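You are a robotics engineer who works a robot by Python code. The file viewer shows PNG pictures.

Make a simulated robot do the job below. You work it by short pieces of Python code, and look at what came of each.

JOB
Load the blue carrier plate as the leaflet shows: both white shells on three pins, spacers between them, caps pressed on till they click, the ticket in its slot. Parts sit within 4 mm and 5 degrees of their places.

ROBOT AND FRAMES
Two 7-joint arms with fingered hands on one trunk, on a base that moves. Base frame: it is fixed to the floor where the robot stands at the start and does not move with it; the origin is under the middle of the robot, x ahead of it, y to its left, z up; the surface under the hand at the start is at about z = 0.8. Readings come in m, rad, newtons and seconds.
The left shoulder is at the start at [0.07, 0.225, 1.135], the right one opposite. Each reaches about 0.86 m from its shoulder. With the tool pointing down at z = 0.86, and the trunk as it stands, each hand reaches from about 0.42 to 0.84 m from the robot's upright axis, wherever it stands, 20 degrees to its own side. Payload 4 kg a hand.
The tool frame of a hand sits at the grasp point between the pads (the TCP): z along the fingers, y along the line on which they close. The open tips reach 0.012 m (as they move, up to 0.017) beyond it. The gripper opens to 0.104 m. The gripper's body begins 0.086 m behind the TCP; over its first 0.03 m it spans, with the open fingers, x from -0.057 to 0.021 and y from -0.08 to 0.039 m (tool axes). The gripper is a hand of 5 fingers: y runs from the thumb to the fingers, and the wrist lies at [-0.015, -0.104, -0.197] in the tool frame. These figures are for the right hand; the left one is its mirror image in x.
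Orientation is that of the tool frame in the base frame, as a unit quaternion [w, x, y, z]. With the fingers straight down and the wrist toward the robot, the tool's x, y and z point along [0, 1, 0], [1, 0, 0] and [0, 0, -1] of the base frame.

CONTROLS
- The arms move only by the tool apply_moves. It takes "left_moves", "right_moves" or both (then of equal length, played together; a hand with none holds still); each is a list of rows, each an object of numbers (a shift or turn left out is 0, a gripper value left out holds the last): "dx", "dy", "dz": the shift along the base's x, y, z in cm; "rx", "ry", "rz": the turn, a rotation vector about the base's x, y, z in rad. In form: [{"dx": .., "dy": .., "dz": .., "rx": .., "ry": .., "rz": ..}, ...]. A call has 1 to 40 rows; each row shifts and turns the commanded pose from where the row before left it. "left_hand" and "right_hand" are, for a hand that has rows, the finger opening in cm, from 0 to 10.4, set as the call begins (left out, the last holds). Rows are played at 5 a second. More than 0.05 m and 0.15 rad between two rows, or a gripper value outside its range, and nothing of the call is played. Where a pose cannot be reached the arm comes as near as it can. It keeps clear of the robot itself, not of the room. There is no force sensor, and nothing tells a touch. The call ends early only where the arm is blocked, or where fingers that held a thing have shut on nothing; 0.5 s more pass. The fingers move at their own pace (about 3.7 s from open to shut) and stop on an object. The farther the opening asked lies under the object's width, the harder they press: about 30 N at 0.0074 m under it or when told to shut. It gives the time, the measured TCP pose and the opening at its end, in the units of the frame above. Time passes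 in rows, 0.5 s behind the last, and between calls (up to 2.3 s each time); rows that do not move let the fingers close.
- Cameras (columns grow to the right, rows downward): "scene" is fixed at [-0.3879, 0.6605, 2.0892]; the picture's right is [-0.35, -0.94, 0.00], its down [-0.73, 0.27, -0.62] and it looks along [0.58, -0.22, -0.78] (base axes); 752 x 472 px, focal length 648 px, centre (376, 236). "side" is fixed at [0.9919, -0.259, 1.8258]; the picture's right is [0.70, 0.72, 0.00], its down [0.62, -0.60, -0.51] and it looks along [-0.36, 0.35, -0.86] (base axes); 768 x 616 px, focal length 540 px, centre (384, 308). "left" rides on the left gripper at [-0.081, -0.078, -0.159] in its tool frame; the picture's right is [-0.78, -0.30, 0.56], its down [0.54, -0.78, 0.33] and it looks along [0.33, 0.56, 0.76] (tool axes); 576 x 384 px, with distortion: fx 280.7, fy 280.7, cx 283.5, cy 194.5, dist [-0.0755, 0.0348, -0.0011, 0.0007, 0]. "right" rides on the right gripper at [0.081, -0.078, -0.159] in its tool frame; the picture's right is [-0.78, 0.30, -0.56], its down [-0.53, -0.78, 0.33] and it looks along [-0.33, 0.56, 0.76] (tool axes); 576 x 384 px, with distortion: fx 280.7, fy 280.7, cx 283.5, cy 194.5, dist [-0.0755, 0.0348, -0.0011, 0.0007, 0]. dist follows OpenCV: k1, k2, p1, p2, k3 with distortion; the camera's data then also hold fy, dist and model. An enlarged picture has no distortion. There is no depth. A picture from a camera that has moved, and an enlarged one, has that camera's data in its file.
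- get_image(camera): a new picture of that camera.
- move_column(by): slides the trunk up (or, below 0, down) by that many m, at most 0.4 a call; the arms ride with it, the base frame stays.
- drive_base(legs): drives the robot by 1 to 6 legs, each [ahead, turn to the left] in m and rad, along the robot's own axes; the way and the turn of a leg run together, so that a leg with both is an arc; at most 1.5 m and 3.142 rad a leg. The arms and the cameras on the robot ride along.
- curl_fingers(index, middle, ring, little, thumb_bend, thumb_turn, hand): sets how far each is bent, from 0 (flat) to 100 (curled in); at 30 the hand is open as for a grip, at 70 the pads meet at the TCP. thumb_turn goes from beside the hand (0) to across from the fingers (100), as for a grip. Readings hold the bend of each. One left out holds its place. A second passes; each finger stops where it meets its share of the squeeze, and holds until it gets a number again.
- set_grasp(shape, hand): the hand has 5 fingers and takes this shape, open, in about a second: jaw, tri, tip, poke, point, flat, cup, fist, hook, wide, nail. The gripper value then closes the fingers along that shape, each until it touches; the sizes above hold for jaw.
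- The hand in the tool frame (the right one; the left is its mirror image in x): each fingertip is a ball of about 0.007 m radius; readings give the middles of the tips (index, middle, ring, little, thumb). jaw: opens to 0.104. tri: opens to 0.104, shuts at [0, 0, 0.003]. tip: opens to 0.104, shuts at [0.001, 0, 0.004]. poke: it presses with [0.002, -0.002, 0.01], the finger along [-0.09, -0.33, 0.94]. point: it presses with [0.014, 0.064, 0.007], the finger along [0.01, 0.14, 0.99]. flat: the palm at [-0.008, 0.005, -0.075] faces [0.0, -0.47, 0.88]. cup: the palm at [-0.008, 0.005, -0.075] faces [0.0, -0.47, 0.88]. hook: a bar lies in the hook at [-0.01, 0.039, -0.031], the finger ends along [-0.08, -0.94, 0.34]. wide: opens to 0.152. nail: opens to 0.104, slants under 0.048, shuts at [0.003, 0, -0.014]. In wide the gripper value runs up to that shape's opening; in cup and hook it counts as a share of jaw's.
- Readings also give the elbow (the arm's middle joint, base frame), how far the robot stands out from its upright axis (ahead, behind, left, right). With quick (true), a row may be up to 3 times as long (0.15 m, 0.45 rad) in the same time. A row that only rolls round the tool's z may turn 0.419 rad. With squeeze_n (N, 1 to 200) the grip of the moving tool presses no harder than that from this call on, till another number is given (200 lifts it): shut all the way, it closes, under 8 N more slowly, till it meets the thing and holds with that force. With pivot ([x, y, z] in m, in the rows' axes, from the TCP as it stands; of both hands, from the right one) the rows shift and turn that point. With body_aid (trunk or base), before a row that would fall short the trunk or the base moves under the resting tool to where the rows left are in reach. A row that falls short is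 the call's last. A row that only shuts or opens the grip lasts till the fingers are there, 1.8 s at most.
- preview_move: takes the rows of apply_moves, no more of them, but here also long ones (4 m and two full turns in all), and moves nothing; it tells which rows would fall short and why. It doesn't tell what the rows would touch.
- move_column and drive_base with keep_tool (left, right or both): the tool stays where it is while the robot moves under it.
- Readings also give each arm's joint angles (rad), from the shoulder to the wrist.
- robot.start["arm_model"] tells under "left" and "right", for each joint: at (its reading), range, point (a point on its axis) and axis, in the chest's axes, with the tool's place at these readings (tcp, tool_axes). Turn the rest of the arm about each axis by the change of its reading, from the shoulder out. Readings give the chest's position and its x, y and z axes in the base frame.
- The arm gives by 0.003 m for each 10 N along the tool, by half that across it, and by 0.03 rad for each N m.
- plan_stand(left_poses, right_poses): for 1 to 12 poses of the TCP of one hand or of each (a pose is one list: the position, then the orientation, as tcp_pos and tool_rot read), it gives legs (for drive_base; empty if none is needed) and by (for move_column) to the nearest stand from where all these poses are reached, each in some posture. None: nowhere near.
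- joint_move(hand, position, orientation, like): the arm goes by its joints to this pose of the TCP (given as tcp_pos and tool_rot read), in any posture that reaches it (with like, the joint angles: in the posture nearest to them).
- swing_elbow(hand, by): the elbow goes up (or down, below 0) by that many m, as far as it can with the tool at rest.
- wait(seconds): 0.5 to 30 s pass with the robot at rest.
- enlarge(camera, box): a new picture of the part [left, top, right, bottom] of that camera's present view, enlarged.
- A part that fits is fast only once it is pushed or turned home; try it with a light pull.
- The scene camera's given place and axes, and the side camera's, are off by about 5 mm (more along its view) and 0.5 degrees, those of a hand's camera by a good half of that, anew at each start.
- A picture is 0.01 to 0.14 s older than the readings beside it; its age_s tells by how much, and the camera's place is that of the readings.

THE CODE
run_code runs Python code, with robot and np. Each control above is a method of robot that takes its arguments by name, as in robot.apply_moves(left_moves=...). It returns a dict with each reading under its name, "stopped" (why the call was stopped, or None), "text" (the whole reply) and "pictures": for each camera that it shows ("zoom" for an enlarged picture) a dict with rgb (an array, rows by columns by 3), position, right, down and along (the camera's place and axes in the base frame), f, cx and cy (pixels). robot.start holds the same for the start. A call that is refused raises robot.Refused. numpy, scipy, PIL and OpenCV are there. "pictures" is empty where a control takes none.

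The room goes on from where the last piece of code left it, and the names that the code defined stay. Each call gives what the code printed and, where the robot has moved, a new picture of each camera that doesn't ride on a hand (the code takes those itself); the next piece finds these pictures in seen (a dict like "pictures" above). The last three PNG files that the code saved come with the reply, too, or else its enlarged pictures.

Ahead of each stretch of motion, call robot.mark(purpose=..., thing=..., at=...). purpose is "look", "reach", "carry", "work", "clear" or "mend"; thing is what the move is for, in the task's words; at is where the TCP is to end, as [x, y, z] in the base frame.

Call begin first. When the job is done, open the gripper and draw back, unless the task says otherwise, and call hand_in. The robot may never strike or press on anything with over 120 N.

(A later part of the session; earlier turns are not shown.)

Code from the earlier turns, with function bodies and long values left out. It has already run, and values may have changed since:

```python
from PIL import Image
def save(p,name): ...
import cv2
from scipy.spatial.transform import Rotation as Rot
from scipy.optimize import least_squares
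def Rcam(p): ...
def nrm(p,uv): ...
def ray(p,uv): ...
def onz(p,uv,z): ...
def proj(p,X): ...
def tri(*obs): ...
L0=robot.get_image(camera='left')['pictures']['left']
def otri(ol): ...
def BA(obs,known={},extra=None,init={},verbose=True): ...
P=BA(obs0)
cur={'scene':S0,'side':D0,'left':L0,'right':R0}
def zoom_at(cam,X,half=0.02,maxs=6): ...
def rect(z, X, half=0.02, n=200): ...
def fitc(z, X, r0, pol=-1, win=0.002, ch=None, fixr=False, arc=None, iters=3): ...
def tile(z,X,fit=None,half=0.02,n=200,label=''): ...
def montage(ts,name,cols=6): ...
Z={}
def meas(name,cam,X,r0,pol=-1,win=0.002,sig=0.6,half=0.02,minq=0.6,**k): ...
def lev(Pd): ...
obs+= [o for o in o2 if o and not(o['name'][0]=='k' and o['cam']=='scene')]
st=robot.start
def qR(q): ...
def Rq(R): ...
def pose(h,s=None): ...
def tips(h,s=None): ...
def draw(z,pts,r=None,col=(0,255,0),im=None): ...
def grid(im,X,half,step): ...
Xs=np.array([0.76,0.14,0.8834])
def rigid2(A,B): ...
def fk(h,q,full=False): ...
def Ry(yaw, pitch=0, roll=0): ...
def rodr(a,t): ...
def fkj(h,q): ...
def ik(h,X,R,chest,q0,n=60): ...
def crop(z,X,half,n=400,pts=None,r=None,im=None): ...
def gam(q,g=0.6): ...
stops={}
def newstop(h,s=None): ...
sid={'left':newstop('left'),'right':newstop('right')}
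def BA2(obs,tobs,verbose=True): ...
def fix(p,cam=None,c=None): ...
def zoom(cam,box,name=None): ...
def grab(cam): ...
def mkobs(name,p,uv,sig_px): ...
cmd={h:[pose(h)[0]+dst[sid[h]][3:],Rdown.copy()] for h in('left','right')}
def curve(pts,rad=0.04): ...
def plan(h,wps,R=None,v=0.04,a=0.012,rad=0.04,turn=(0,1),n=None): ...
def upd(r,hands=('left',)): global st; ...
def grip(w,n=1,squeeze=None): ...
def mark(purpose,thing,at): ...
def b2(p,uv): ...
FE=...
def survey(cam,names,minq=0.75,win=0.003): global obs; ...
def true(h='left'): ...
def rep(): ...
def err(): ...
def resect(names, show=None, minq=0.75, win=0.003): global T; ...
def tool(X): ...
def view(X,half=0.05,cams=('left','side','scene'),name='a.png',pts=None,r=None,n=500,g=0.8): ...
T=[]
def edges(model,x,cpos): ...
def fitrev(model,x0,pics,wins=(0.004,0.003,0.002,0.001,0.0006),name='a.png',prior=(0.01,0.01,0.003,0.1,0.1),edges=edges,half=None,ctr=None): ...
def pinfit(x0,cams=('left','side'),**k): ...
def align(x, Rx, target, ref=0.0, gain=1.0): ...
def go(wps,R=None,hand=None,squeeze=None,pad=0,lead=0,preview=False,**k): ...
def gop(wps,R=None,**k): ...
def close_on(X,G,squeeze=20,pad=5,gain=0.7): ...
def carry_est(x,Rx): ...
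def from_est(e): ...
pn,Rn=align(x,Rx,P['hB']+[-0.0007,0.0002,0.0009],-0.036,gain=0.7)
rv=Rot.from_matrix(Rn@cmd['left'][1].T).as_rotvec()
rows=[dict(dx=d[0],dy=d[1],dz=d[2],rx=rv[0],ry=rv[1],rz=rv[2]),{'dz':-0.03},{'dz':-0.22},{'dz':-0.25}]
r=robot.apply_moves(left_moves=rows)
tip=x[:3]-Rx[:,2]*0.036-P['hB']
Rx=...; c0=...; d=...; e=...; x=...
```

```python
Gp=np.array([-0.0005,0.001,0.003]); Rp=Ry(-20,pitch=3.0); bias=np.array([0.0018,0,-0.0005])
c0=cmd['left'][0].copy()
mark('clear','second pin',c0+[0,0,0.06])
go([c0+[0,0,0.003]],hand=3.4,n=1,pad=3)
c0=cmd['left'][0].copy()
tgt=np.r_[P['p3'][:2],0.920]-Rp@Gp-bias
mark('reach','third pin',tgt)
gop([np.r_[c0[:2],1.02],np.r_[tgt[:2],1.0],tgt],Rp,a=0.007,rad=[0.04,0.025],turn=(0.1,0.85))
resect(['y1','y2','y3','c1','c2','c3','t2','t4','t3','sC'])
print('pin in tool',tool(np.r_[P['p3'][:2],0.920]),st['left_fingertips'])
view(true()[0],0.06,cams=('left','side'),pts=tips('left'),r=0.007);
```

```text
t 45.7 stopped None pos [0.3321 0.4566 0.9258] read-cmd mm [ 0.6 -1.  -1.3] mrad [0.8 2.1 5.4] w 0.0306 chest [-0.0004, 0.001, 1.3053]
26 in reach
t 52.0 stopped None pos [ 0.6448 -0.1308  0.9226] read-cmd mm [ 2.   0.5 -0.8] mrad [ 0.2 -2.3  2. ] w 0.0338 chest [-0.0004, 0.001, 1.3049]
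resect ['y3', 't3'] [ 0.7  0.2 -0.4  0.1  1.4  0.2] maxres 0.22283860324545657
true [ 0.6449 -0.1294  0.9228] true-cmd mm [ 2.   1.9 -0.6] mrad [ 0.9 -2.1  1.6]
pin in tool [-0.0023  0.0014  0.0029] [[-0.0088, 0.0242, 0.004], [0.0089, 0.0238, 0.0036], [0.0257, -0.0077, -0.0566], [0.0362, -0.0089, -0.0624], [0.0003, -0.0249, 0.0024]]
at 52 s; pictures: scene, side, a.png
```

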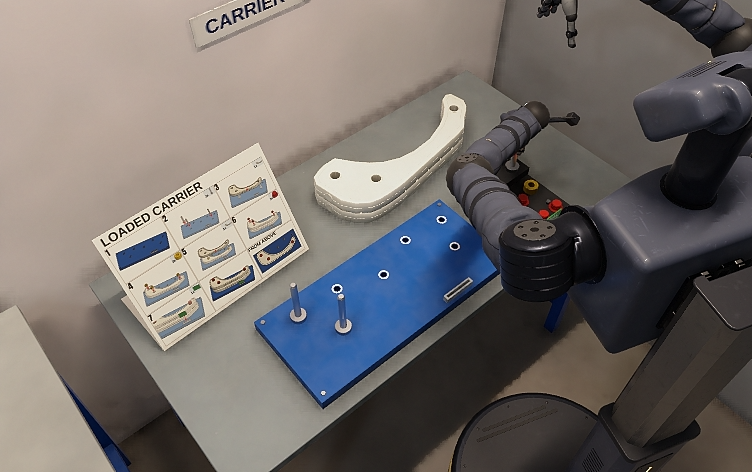

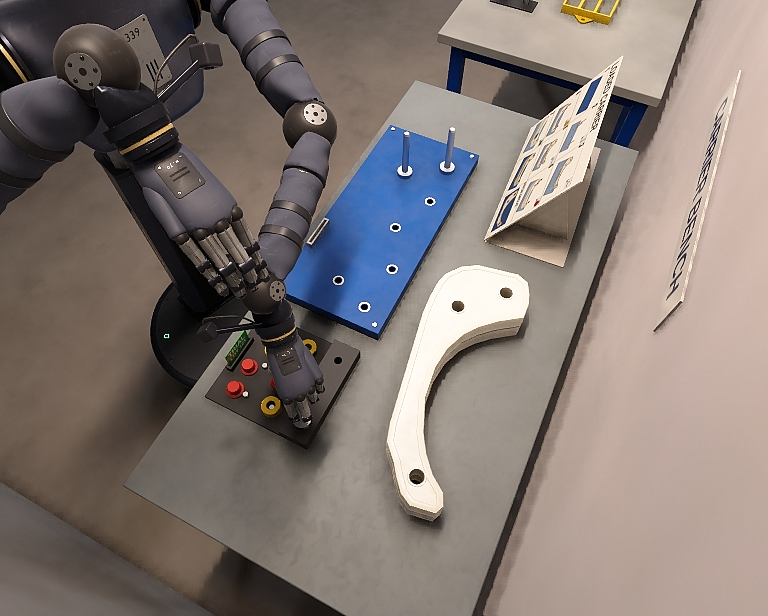

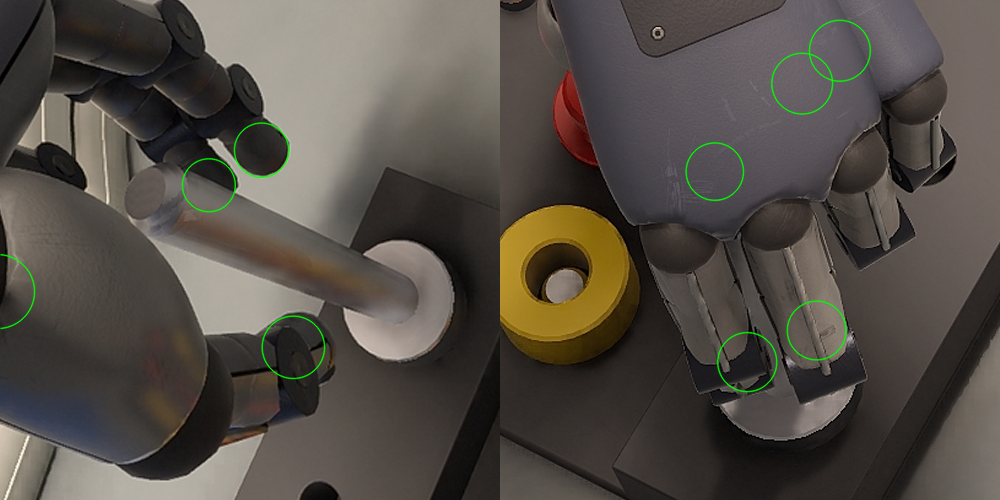

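```python
r=robot.get_image(camera='left'); print([k for k in r], r.get('left_tcp_pos'), st['left_tcp_pos'])
ms=[]
seenstops={}
for z in list(Z.values())+[L0,cur['left']]:
    if z is not None and z.get('cam')=='left' and z.get('stop'): seenstops[z['stop']]=(np.array(z['position']),Rcam(z))
for o in obs:
    if o['cam']=='left': seenstops[o['stop']]=(o['pos'],o['R'])
for k,(cp,cR) in seenstops.items():
    _,p,R=stops[k]; ms.append(np.r_[R.T@(cp-p),Rot.from_matrix(R.T@cR).as_rotvec()]); print(k,ms[-1])
print(np.mean(ms,0))
```

```text
['stopped', 'text', 'taken', 'pictures'] None [0.6448, -0.1308, 0.9226]
l16 [-0.0812 -0.0774 -0.1596 -0.6728 -0.6709 -2.5038]
l25 [-0.0812 -0.0783 -0.1587 -0.6753 -0.6708 -2.5071]
l7 [-0.0796 -0.0772 -0.1585 -0.6747 -0.667  -2.5092]
l24 [-0.0803 -0.0776 -0.1588 -0.6738 -0.6717 -2.5086]
l14 [-0.0807 -0.0795 -0.1605 -0.6692 -0.6746 -2.5074]
l27 [-0.0824 -0.0775 -0.1597 -0.6744 -0.6718 -2.5082]
l5 [-0.08   -0.0781 -0.1605 -0.6717 -0.671  -2.5074]
l12 [-0.081  -0.0782 -0.1586 -0.6751 -0.6694 -2.5059]
l0 [-0.0801 -0.0772 -0.159  -0.6733 -0.6729 -2.5074]
[-0.0807 -0.0779 -0.1593 -0.6734 -0.6711 -2.5072]
at 52 s; pictures: none, as the robot has not moved
```

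```python
Mt=np.array([-0.0804,-0.0775,-0.1591]); MR=Rot.from_rotvec([-0.6734,-0.6711,-2.5072]).as_matrix()
def true(h='left'):
    if cur['left'].get('stop')!=sid['left']: grab('left')
    q=fix(cur['left'],c=np.zeros(6)); R=Rcam(q)@MR.T; return q['position']-R@Mt,R
FE['k']['r0']=0.0184; FE['y']['r0']=0.019; FE['h']['r0']=0.0125; FE['s']['r0']=0.0137
resect(['y3','t3','k3','sC','c1'],minq=0.5)
print('pin in tool',tool(np.r_[P['p3'][:2],0.920]))
def close_on(X,G,w=0.0,squeeze=20,pad=5,gain=0.8):
    d=tool(X)-G; d[2]=0; d=true()[1]@d; d[2]=0
    go([cmd['left'][0]+d*gain],hand=w,squeeze=squeeze,n=1,pad=pad); print(st['left_bend'],st['left_fingertips'])
close_on(np.r_[P['p3'][:2],0.920],Gp,w=0.55)
resect(['y3','t3','sC','c1'],minq=0.5)
x,Rx=pinfit(np.r_[P['k3'],0,0],cams=('left','side','scene'))
```

```text
resect ['y3', 't3', 'k3'] [ 0.9 -1.   0.7 -0.1  1.5  1.1] maxres 2.133891692129297
true [ 0.6441 -0.1311  0.9244] true-cmd mm [1.3 0.1 0.9] mrad [ 0.8 -4.   3.9]
pin in tool [-0.0005  0.0015  0.0045]
t 54.1 stopped None pos [ 0.6451 -0.1309  0.9225] read-cmd mm [ 1.9  0.5 -0.9] mrad [ 0.2 -2.3  2. ] w 0.0092 chest [-0.0003, 0.0007, 1.3049]
[67.0, 68.0, 100.0, 100.0, 67.0, 100.0] [[-0.008, 0.0115, 0.0044], [0.0097, 0.0098, 0.0033], [0.0252, -0.005, -0.0656], [0.036, -0.0054, -0.0702], [0.0002, -0.0104, 0.0018]]
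resect ['y3', 't3'] [ 0.7  0.  -0.3  0.1  1.4  0.2] maxres 0.20659586878774006
true [ 0.6445 -0.1313  0.9234] true-cmd mm [ 1.4  0.1 -0.1] mrad [ 0.6 -2.6  3.1]
  left [(0, '0.60', 0.1), (1, '0.92', 0.09), (2, '0.90', 0.05), (3, '0.04', -0.45)]
  side [(0, '0.69', 0.05), (1, '0.21', 0.35), (2, '0.33', -0.02), (3, '0.42', -0.26)]
  scene [(0, '0.65', 0.2), (1, '0.06', 0.43), (2, '0.53', 0.09), (3, '0.12', -0.47)]
collar [ 0.6457 -0.1322  0.8436] tilt deg [0.0774 1.1282] tool collar [-0.0006 -0.003   0.0797] axis in tool [ 0.0068  0.0736 -0.9973]
at 54 s; pictures: scene, side, a.png
```

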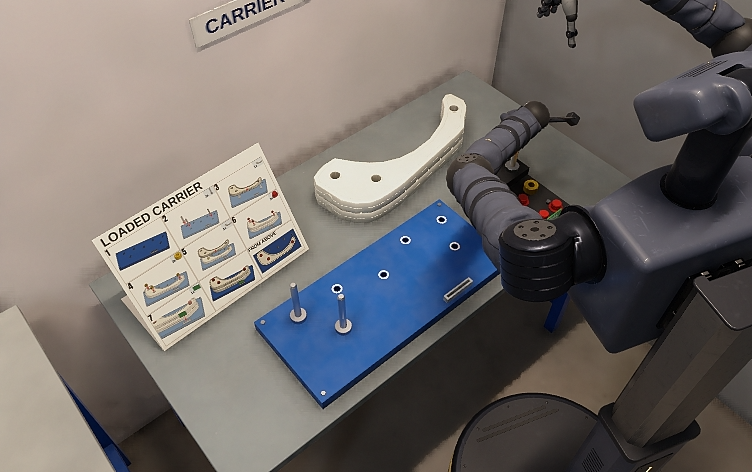

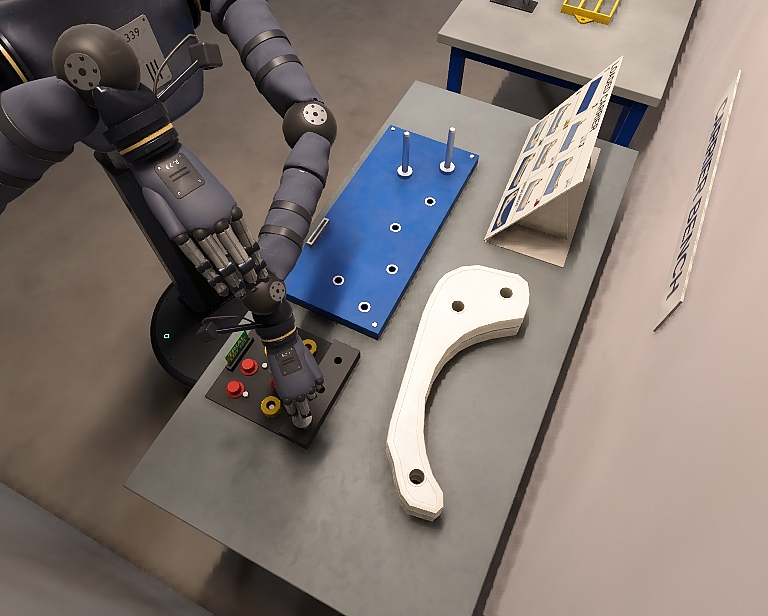

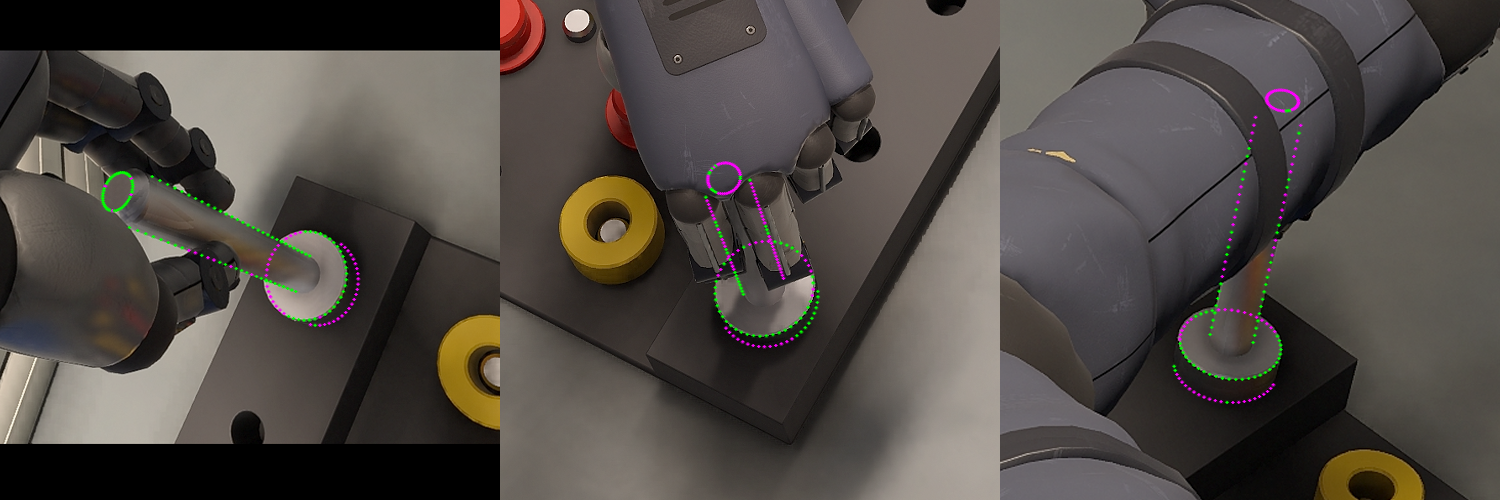

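```python
e=(np.array([-0.0006,-0.003,0.0785]),np.array([0.007,0.072,-0.9973]))
Rn=Ry(-20,pitch=4.1,roll=0.4); print(Rn@e[1])
tgt=P['hC']+[0,0,0.0415]-Rn@e[0]-np.array([0.0015,0,0])
c0=cmd['left'][0].copy()
mark('carry','third pin',tgt-[0,0,0.03])
gop([c0+[-0.002,0,0.062],np.r_[tgt[:2],0.985],tgt],Rn,a=0.007,rad=[0.028,0.025],turn=(0.15,0.85))
PL=['h3','h4','h5','h7','sA','sB','sC','y1','y2','y3','t1','t2','c1']
resect(PL)
x,Rx=pinfit(from_est(e),cams=('left','side','scene'))
tip=x[:3]-Rx[:,2]*0.036-P['hC']; print('tip-hole',tip,st['left_fingertips'])
```

```text
[ 0.0005 -0.0001  0.9999]
16 in reach
t 57.8 stopped None pos [0.4533 0.1291 0.9532] read-cmd mm [ 1.3 -1.3 -1.4] mrad [1.6 2.2 3.4] w 0.0091 chest [-0.0003, 0.0011, 1.3057]
resect ['h7', 'y1', 'y2', 'y3', 't1', 't2', 'c1'] [ 1.2 -1.2  0.4  1.2  0.7  1.9] maxres 0.6264729217832568
true [0.4546 0.1301 0.954 ] true-cmd mm [ 2.5 -0.3 -0.6] mrad [3.3 1.4 3.1]
  left [(0, '0.85', 0.01), (1, '0.31', 0.04), (2, '0.92', 0.03), (3, '0.88', -0.01)]
  side [(0, '0.81', -0.08), (1, '0.50', -0.03), (2, '0.45', -0.05), (3, '0.58', 0.32)]
  scene [(0, '0.31', 0.08), (1, '0.00', None), (2, '0.38', 0.16), (3, '0.04', 0.21)]
collar [0.4554 0.1276 0.8761] tilt deg [-0.8544  1.2037] tool collar [-0.0028 -0.0037  0.0778] axis in tool [ 0.0307  0.0837 -0.996 ]
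tip-hole [-0.0013 -0.0024  0.0055] [[-0.0088, 0.011, 0.0031], [0.0079, 0.0098, 0.0039], [0.0245, -0.0036, -0.0663], [0.0372, -0.0058, -0.071], [0.0002, -0.0104, 0.0018]]
at 58 s; pictures: scene, side, a.png
```

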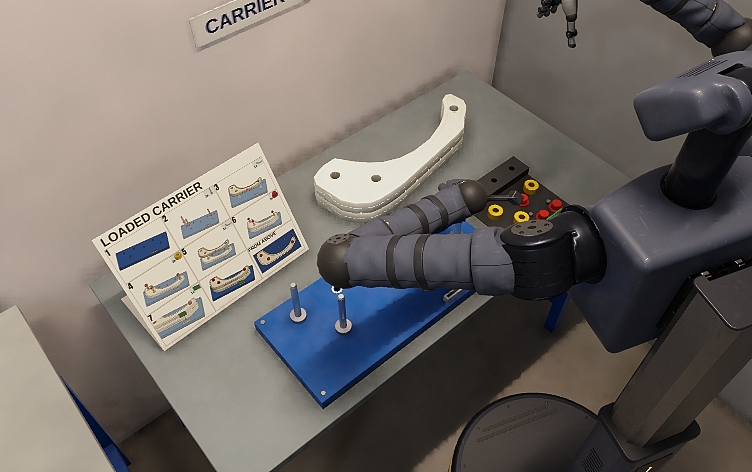

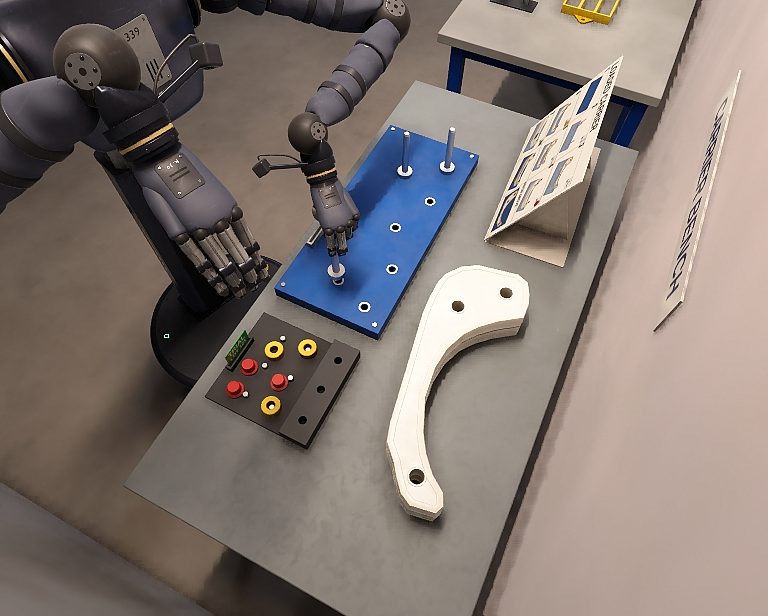

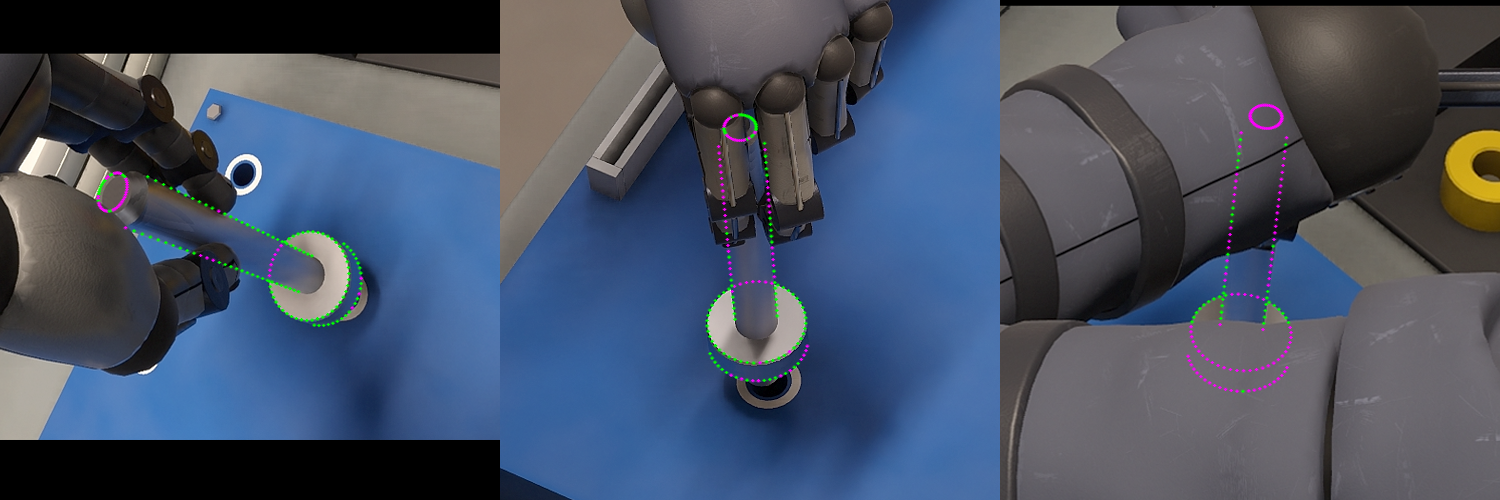

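```python
for dt in [(0,0),(0.01,-0.01),(0.02,-0.015)]:
    x2,R2_=pinfit(x+np.r_[0,0,0,dt],cams=('left','side'),wins=(0.002,0.0015,0.001,0.0006),half=0.07,ctr=x[:3]+[0,0,0.06])
    print('tip-hole',x2[:3]-R2_[:,2]*0.036-P['hC'])
```

```text
left [(0, '0.85', 0.03), (1, '0.35', 0.15), (2, '0.93', 0.06), (3, '0.83', -0.01)]
  side [(0, '0.75', -0.02), (1, '0.44', 0.02), (2, '0.32', 0.0), (3, '0.83', 0.14)]
collar [0.4555 0.1276 0.8758] tilt deg [-0.8689  1.2285] tool collar [-0.0027 -0.0036  0.0781] axis in tool [ 0.0311  0.084  -0.996 ]
tip-hole [-0.0012 -0.0024  0.0052]
  left [(0, '0.85', -0.02), (1, '0.77', -0.05), (2, '0.87', 0.02), (3, '0.83', 0.06)]
  side [(0, '0.88', -0.06), (1, '0.40', -0.15), (2, '0.65', 0.01), (3, '0.67', 0.28)]
collar [0.4555 0.1276 0.8761] tilt deg [-0.4848  0.2045] tool collar [-0.0028 -0.0037  0.0777] axis in tool [ 0.0187  0.0695 -0.9974]
tip-hole [-0.0006 -0.0021  0.0055]
  left [(0, '0.85', -0.02), (1, '0.81', -0.05), (2, '0.85', 0.03), (3, '0.83', 0.07)]
  side [(0, '0.88', -0.06), (1, '0.40', -0.15), (2, '0.65', 0.01), (3, '0.71', 0.27)]
collar [0.4555 0.1276 0.8762] tilt deg [-0.4902  0.2024] tool collar [-0.0028 -0.0037  0.0777] axis in tool [ 0.0188  0.0695 -0.9974]
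tip-hole [-0.0006 -0.0021  0.0056]
at 58 s; pictures: a.png
```

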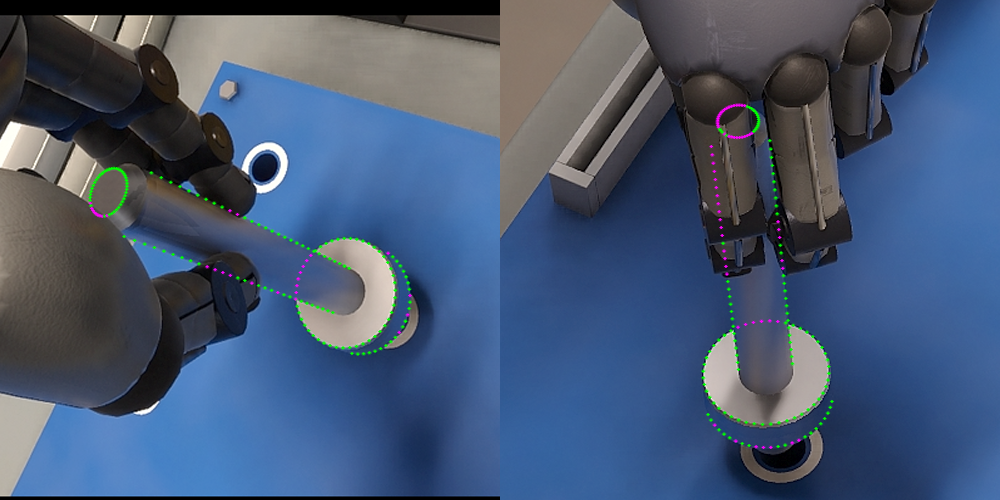

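```python
x,Rx=x2,R2_; e=carry_est(x,Rx)
pn,Rn=align(x,Rx,P['hC']+[0,0,0.003],-0.036)
mark('work','third pin',pn-[0,0,0.028])
c0=cmd['left'][0].copy(); d=(pn-c0)*100; rv=Rot.from_matrix(Rn@cmd['left'][1].T).as_rotvec()
rows=[dict(dx=d[0],dy=d[1],dz=d[2]/2,rx=rv[0],ry=rv[1],rz=rv[2]),{'dz':d[2]/2},{'dz':-0.2},{'dz':-0.25},{'dz':-0.3}]
r=robot.apply_moves(left_moves=rows); cmd['left']=[pn-[0,0,0.0075],Rn]; upd(r)
resect(PL)
x,Rx=pinfit(from_est(e),wins=(0.003,0.0015,0.001,0.0006))
tip=x[:3]-Rx[:,2]*0.036-P['hC']; print('tip-hole',tip,st['left_fingertips'])
if tip[2]<-0.002:
    e=carry_est(x,Rx)
    gp=x[:3]+Rx[:,2]*0.08; d=np.r_[(P['hC']-gp)[:2]*0.6,P['hC'][2]+0.0118-0.005-x[2]]; c0=cmd['left'][0].copy()
    go([c0+[d[0],d[1],-0.006],c0+d],v=0.006,a=0.003,rad=0.003)
    resect(PL)
    x,Rx=pinfit(from_est(e),wins=(0.003,0.0015,0.001,0.0006)); print('collar-hole',x[:3]-P['hC'])
```

```text
t 59.2 stopped None pos [0.4536 0.1309 0.9421] read-cmd mm [ 1.4 -0.6 -2.5] mrad [2.6 2.5 2.2] w 0.0091 chest [-0.0001, 0.0009, 1.3057]
resect ['h7', 'sC', 'y1', 'y2', 'y3', 't1', 't2'] [ 1.7 -0.1  0.8  1.7 -0.2  1. ] maxres 0.6314090025623733
true [0.4549 0.1311 0.9437] true-cmd mm [ 2.6 -0.4 -0.9] mrad [2.8 1.5 2.6]
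  left [(0, '0.85', -0.03), (1, '0.75', -0.05), (2, '0.90', 0.05), (3, '0.92', 0.1)]
  side [(0, '0.83', -0.07), (1, '0.44', -0.08), (2, '0.63', 0.04), (3, '0.67', 0.26)]
collar [0.4559 0.129  0.8658] tilt deg [-0.1379  0.1878] tool collar [-0.003  -0.0037  0.0777] axis in tool [ 0.0217  0.0718 -0.9972]
tip-hole [-0.0002 -0.0005 -0.0048] [[-0.0089, 0.011, 0.0036], [0.0079, 0.0098, 0.0039], [0.0245, -0.0036, -0.0663], [0.0372, -0.0058, -0.071], [-0.0015, -0.0104, 0.0022]]
t 60.8 stopped None pos [0.4535 0.1309 0.9224] read-cmd mm [ 1.4 -0.7  2.2] mrad [ 0.4 -1.4  2.1] w 0.0091 chest [-0.0011, 0.0003, 1.3057]
resect ['sC', 'y1', 'y2', 't1', 't2'] [ 0.1 -0.6  0.3  1.   0.2 -0.2] maxres 0.3411956359358759
true [0.4545 0.1304 0.9241] true-cmd mm [ 2.4 -1.2  3.9] mrad [ 2.4 -3.9  3.1]
  left [(0, '0.85', -0.0), (1, '0.83', -0.06), (2, '0.87', 0.04), (3, '0.92', 0.07)]
  side [(0, '0.83', -0.05), (1, '0.50', -0.1), (2, '0.58', 0.03), (3, '0.46', 0.36)]
collar [0.4557 0.129  0.8464] tilt deg [0.2309 0.1802] tool collar [-0.0024 -0.0041  0.0775] axis in tool [ 0.017   0.0791 -0.9967]
collar-hole [-0.0002 -0.0004  0.0118]
at 61 s; pictures: scene, side, a.png
```

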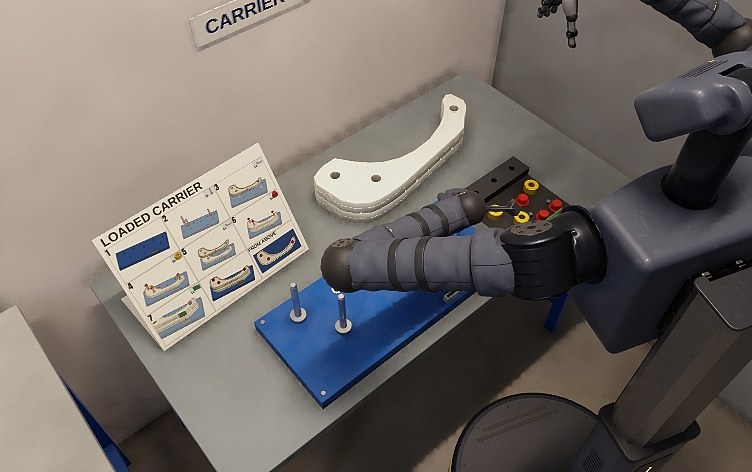

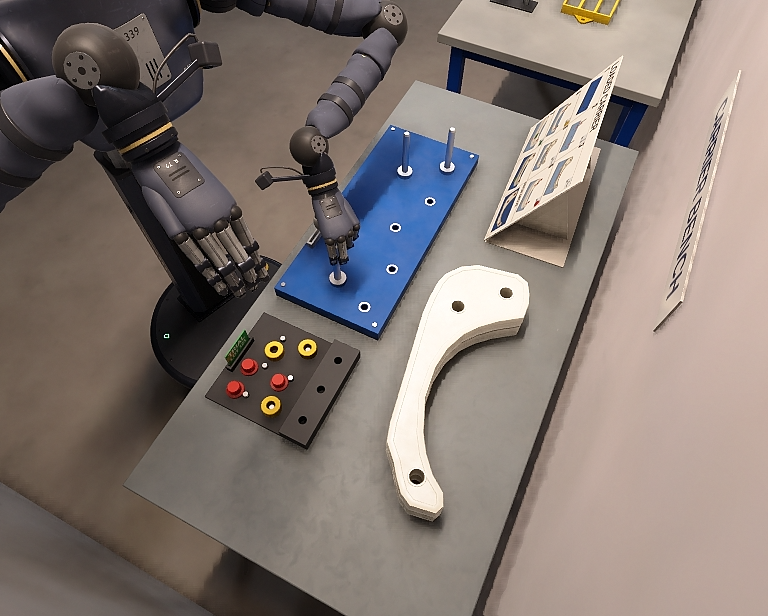

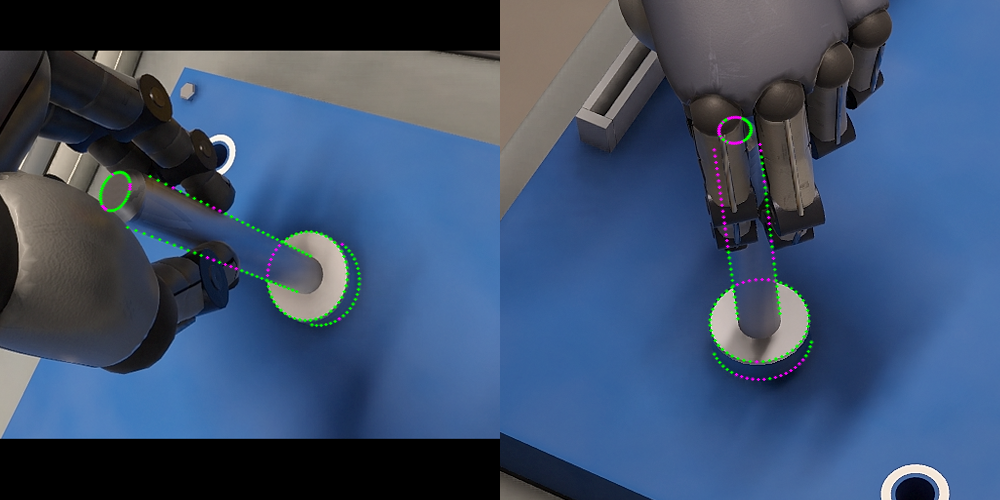

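```python
print(P['sA'],P['sB'],P['sC'],P['y1'],P['c1'])
zs=P['sA'][2]
z=zoom('side',[340,250,560,530]); Zshell=z
im=rect(z,np.r_[Xs[:2],zs-0.001],0.3,900)
Xg=np.array([0.71,0.17,zs-0.001]); z=zoom_at('side',Xg,0.08)
Image.fromarray(grid(rect(z,Xg,0.08,800),Xg,0.08,0.01)).save('a.png')
z=zoom_at('side',[0.80,0.32,0.85],0.06)
Xc=onz(fix(Zshell),(544,148),zs-0.001); print(Xc)
q=crop(z,Xc-[0,0,0.04],0.05,600); i1=draw(q,[np.r_[Xc[:2],zz] for zz in np.arange(0.80,0.89,0.01)])
z=zoom_at('scene',[0.74,0.39,0.85],0.06); q=crop(z,np.array([0.74,0.39,0.845]),0.05,600); i2=draw(q,[np.r_[0.735,0.395,zz] for zz in np.arange(0.80,0.89,0.01)])
montage([i1,i2],'b.png',2)
```

```text
[0.7471 0.3395 0.8823] [0.6988 0.2438 0.8823] [ 0.8769 -0.0621  0.8824] [ 0.5307 -0.0242  0.8262] [ 0.5446 -0.1126  0.8283]
[0.8073 0.3185 0.8813]
at 61 s; pictures: a.png, b.png
```

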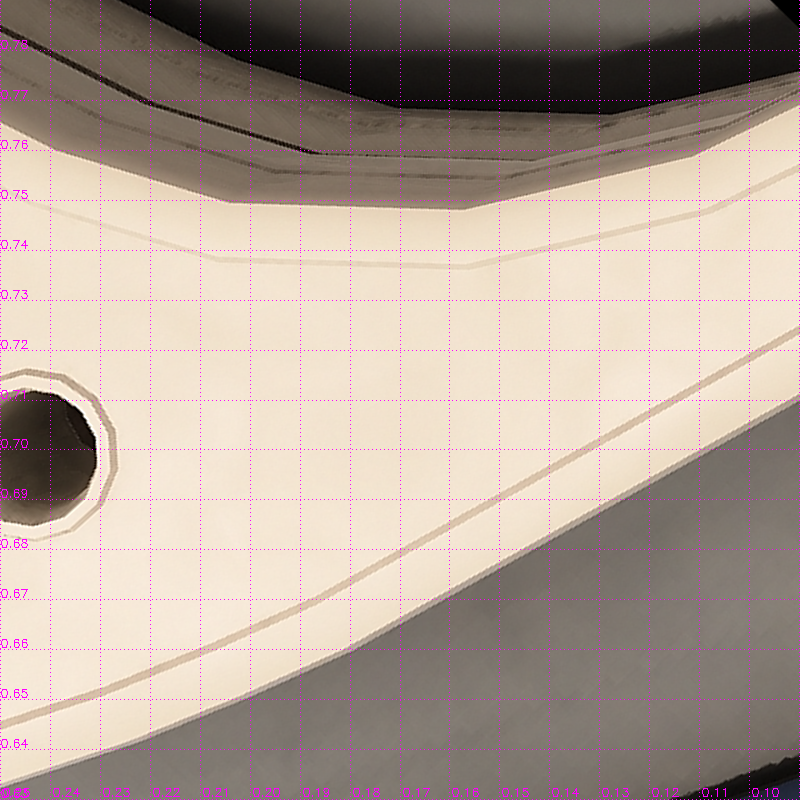

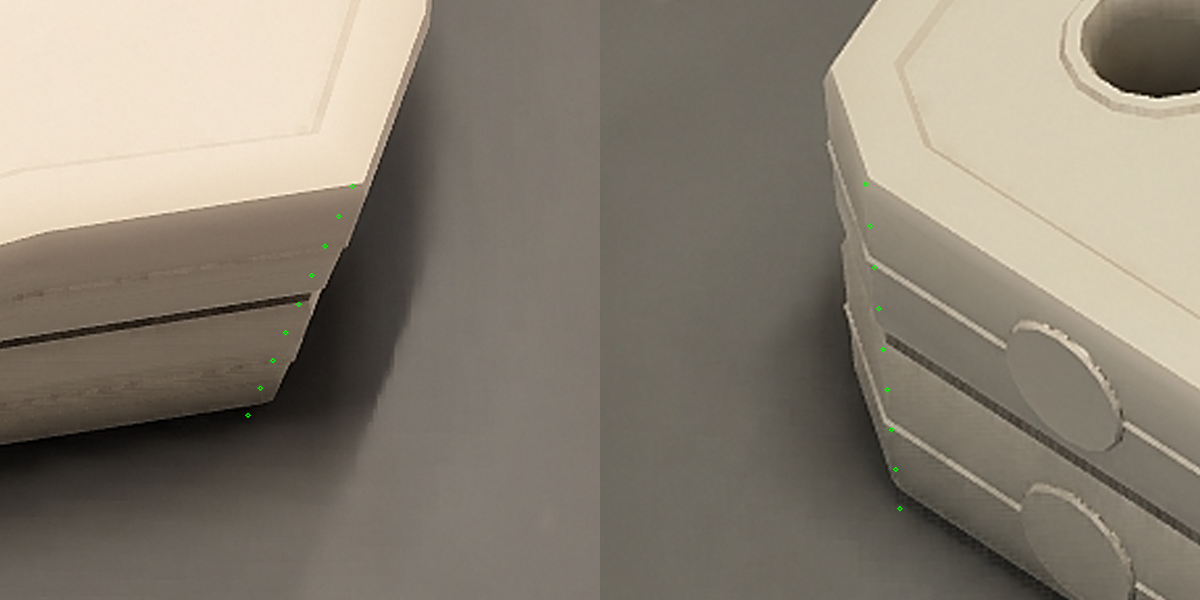

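```python
Rs=Ry(8); gs=np.array([0.7140,0.1525,0.857])
# grasp pose relative to the shell's holes
SH=np.array([P['sA'],P['sB'],P['sC']]); SHt=(SH-gs)@Rs; print(SHt)
c0=cmd['left'][0].copy()
mark('clear','third pin',c0+[0,0,0.07])
r=robot.set_grasp(shape='jaw',hand='left'); upd(r)
tgt=gs-np.array([0.0018,0,-0.0005])
mark('reach','first white shell',tgt)
gop([np.r_[c0[:2],1.015],np.r_[tgt[:2],0.96],tgt],Rs,a=0.007,rad=[0.035,0.05],turn=(0.1,0.8),hand=10.4,squeeze=40)
resect(PL+['t3','t4','c2','c3'],show='b.png')
view(true()[0],0.08,cams=('left','side','scene'),pts=tips('left'),r=0.007);
print(tips('left'))
```

```text
[[ 0.1805  0.0588 -0.0253]
 [ 0.0926 -0.0023 -0.0253]
 [-0.2352  0.1314 -0.0254]]
t 61.7 stopped None pos [0.4538 0.1294 0.9197] read-cmd mm [ 1.7 -2.2 -0.5] mrad [1.4 4.2 2.1] w 0.0975 chest [0.0002, -0.0007, 1.3061]
17 in reach
t 65.9 stopped None pos [0.7144 0.1512 0.8552] read-cmd mm [ 2.2 -1.3 -2.3] mrad [ 3.  -2.6  2. ] w 0.1026 chest [0.0006, 0.0002, 1.3053]
resect [] [0. 0. 0. 0. 0. 0.] maxres None
true [0.7141 0.1517 0.8561] true-cmd mm [ 1.9 -0.8 -1.4] mrad [ 3.2 -0.9  0.4]
[[0.7724 0.1531 0.8523]
 [0.7719 0.1706 0.8516]
 [0.7691 0.186  0.8556]
 [0.7652 0.2021 0.8743]
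 [0.6547 0.1425 0.8532]]
at 66 s; pictures: scene, side, b.png, a.png
```

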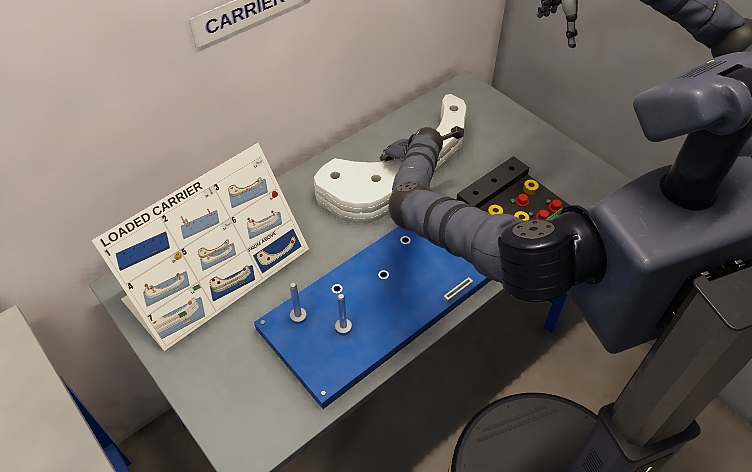

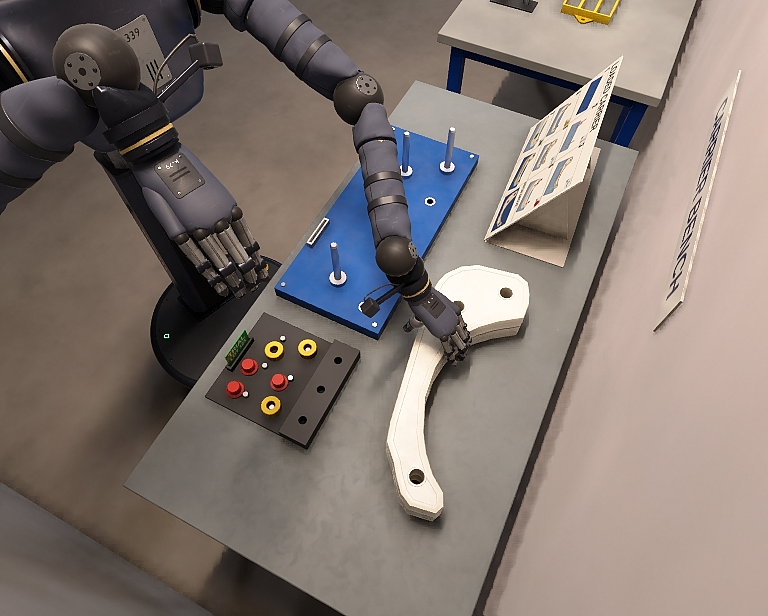

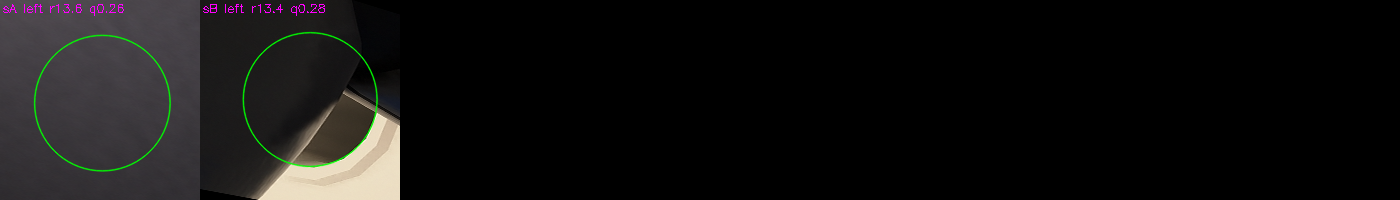

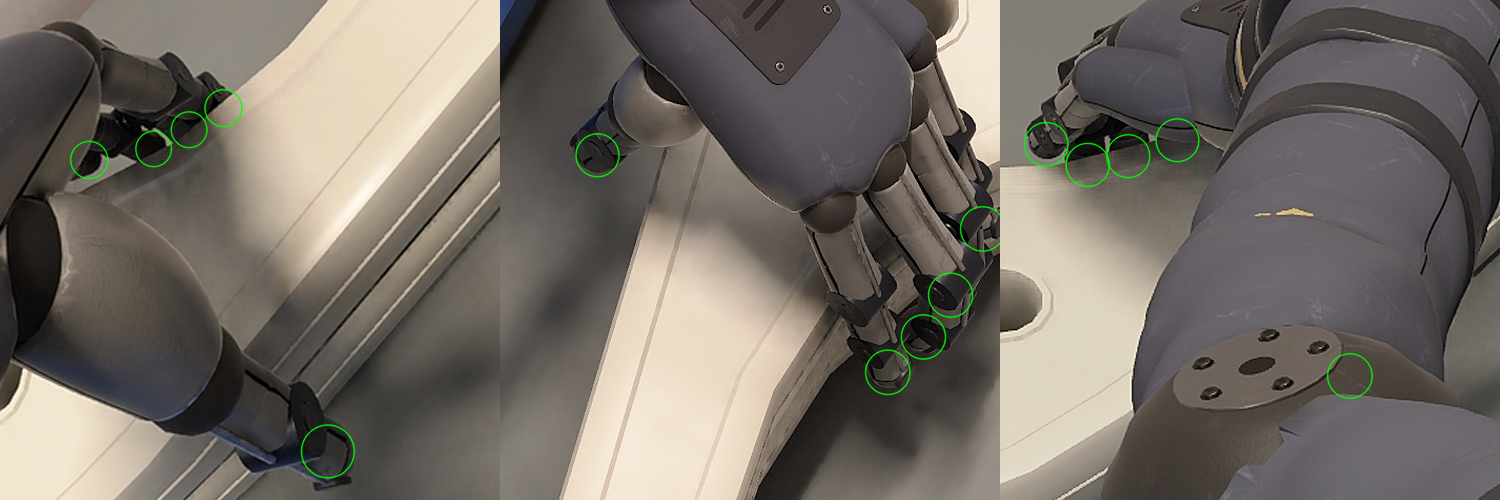

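```python
go([cmd['left'][0]+[0,0,0.0025]],hand=6.2,squeeze=40,n=1,pad=6); print(st['left_bend'],st['left_fingertips'])
SHm=SH-SH.mean(0)
def shell_edges(model,x,cpos):
    R=Rot.from_rotvec(x[3:6]).as_matrix(); th=np.linspace(0,2*np.pi,40,endpoint=False); Pp=[];Tt=[];I=[]
    for j in range(3):
        Pp.append(SHm[j]+np.c_[0.0137*np.cos(th),0.0137*np.sin(th),0*th]); Tt.append(np.c_[-np.sin(th),np.cos(th),0*th]); I+=[j]*40
    return np.vstack(Pp)@R.T+x[:3],np.vstack(Tt)@R.T,np.array(I)
def findhole(z,X,half=0.035):
    im=rect(z,X,half,141).astype(np.float32).mean(2); k=140/(2*half); g=np.arange(-40,41)/k; rr=np.hypot(*np.meshgrid(g,g))
    ker=((rr>0.0142)&(rr<0.017))/((rr>0.0142)&(rr<0.017)).sum()-((rr>0.010)&(rr<0.013))/((rr>0.010)&(rr<0.013)).sum()
    s=cv2.filter2D(im,-1,ker.astype(np.float32)); i,j=np.unravel_index(s[25:-25,25:-25].argmax(),(91,91))
    return np.array([X[0]+half-(i+25)/k,X[1]+half-(j+25)/k,X[2]])
def shellfit(H0,cams=('side','scene'),name='b.png',minq=0.5,search=True):
    global T; T=[]; ol=[]
    for j,n in enumerate('ABC'):
        for cam in cams:
            z=zoom_at(cam,H0[j],0.035)
            if z is None: continue
            X=findhole(z,H0[j]) if search else H0[j]; f=fitc(z,X,0.0137,1,0.002,fixr=True)
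            T.append(tile(z,H0[j],f,0.035,label=f'{n} {cam} '+('' if f is None else f'q{f[2]:.2f}')))
            if f is not None and f[2]>minq: ol.append((j,fix(z),proj(fix(z),f[0])))
    montage(T,name,6)
    R0_,_=Rot.align_vectors(H0-H0.mean(0),SHm); x0=np.r_[H0.mean(0),R0_.as_rotvec()]
    Hx=lambda x:SHm@Rot.from_rotvec(x[3:]).as_matrix().T+x[:3]
    s=least_squares(lambda x:np.concatenate([(proj(p,Hx(x)[j])-uv)/p['f']/0.00015 for j,p,uv in ol]+[(x-x0)/np.array([.01,.01,.004,.05,.05,.05])]),x0,x_scale=.001)
    H=Hx(s.x); print('used',[('ABC'[j],p['cam']) for j,p,_ in ol],'maxres',np.abs(s.fun[:-6]).max().round(2),'rot deg',np.degrees(s.x[3:])); print(H); return H
H=shellfit(SH); print((H-SH)*1000)
view(true()[0],0.08,cams=('left','side'),pts=tips('left'),r=0.007);
```

```text
t 67.8 stopped None pos [0.7127 0.1524 0.8586] read-cmd mm [ 0.5 -0.1 -1.4] mrad [ 4.3 -1.1  2. ] w 0.0662 chest [0.0009, 0.0002, 1.3053]
[45.0, 44.0, 43.0, 39.0, 46.0, 98.0] [[-0.0059, 0.0396, 0.0037], [0.0109, 0.0402, 0.0037], [0.0274, 0.0438, 0.0007], [0.0413, 0.0478, -0.0155], [-0.002, -0.0432, 0.0034]]
used [('A', 'side'), ('A', 'scene'), ('B', 'scene'), ('C', 'side'), ('C', 'scene')] maxres 0.78 rot deg [ 0.107  -0.1518  1.5142]
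[[ 0.7397  0.3393  0.8824]
 [ 0.6939  0.2424  0.8821]
 [ 0.88   -0.0587  0.882 ]]
[[-7.4356 -0.1666  0.0486]
 [-4.8914 -1.4092 -0.2557]
 [ 3.1306  3.4028 -0.34  ]]
at 68 s; pictures: scene, side, b.png, a.png
```

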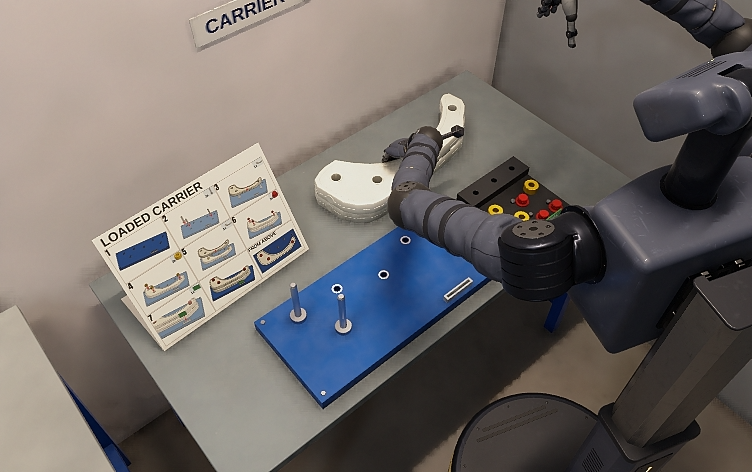

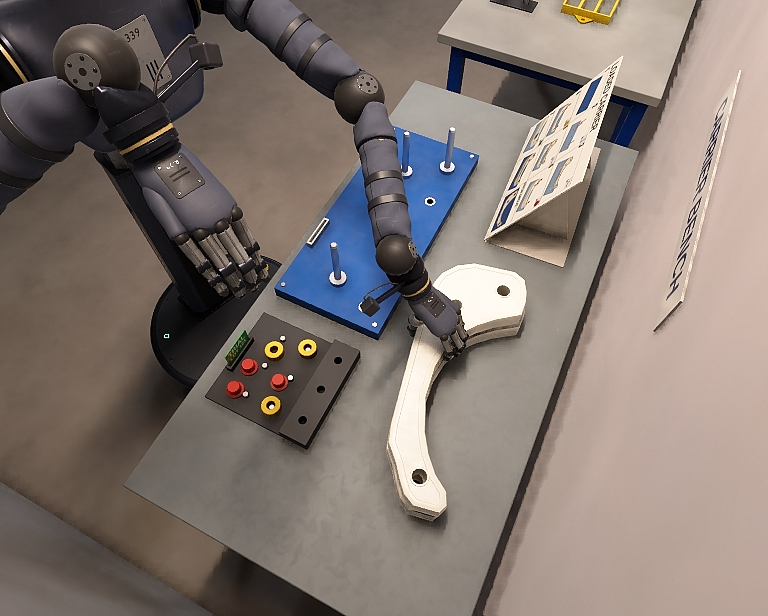

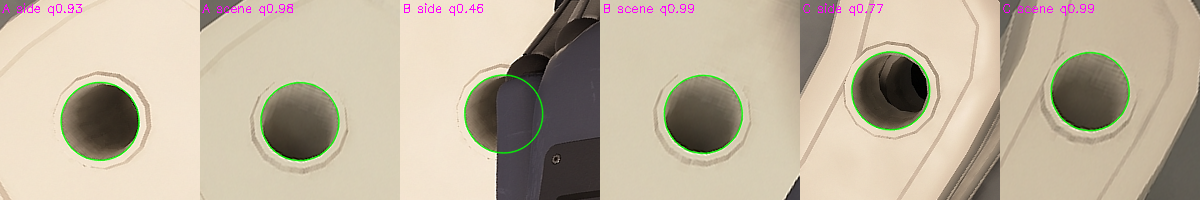

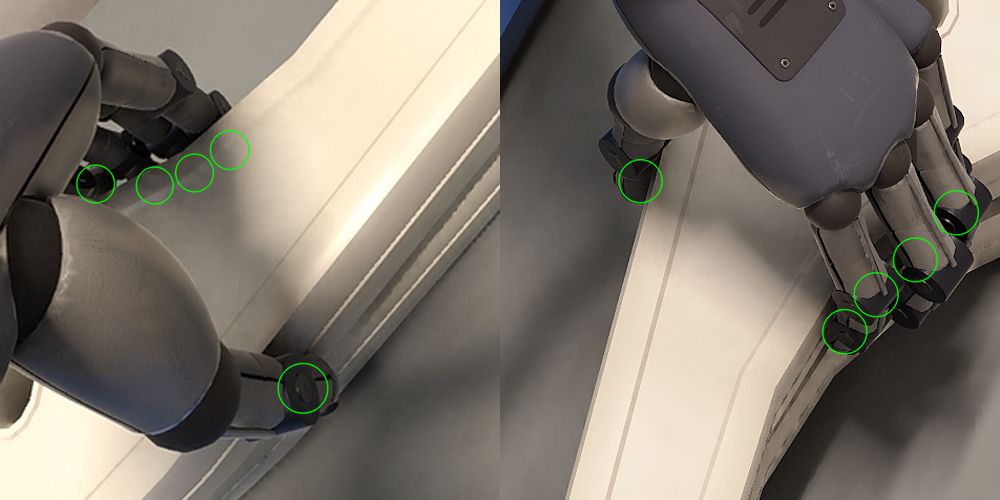

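```python
HP=np.array([P['hA'],P['hB'],P['hC']]); PT=P['hA'][2]+0.0118+0.1175; print('pin top',PT)
Ht=tool(H)
def Hnow():
    p,R=true(); return p+Ht@R.T
mark('carry','first white shell',[0.335,0.367,0.862])
go([cmd['left'][0]+[0,0,0.03]],v=0.01,a=0.004)
H=shellfit(Hnow()); print('slip mm',(tool(H)-Ht)*1000, st['left_fingertips'])
view([0.75,0.15,0.88],0.2,cams=('side','scene'),n=600);
```

```text
pin top 0.963910211469682
t 69.5 stopped None pos [0.714  0.1521 0.8881] read-cmd mm [ 1.8 -0.4 -1.9] mrad [1.3 1.5 2. ] w 0.0662 chest [0.0008, -0.0001, 1.3051]
used [('A', 'side'), ('A', 'scene'), ('B', 'scene'), ('C', 'side'), ('C', 'scene')] maxres 0.48 rot deg [-1.2722  0.0947  0.3146]
[[ 0.7432  0.3398  0.9072]
 [ 0.6954  0.2439  0.9094]
 [ 0.8752 -0.061   0.9159]]
slip mm [[-0.2668  3.8433  4.6443]
 [ 1.2528  1.6325  2.343 ]
 [-2.0977 -6.4733 -4.5428]] [[-0.0059, 0.0396, 0.0037], [0.0109, 0.0402, 0.0037], [0.0274, 0.0438, 0.0007], [0.0413, 0.0478, -0.0155], [0.0005, -0.0441, 0.0031]]
at 69 s; pictures: scene, side, b.png, a.png
```

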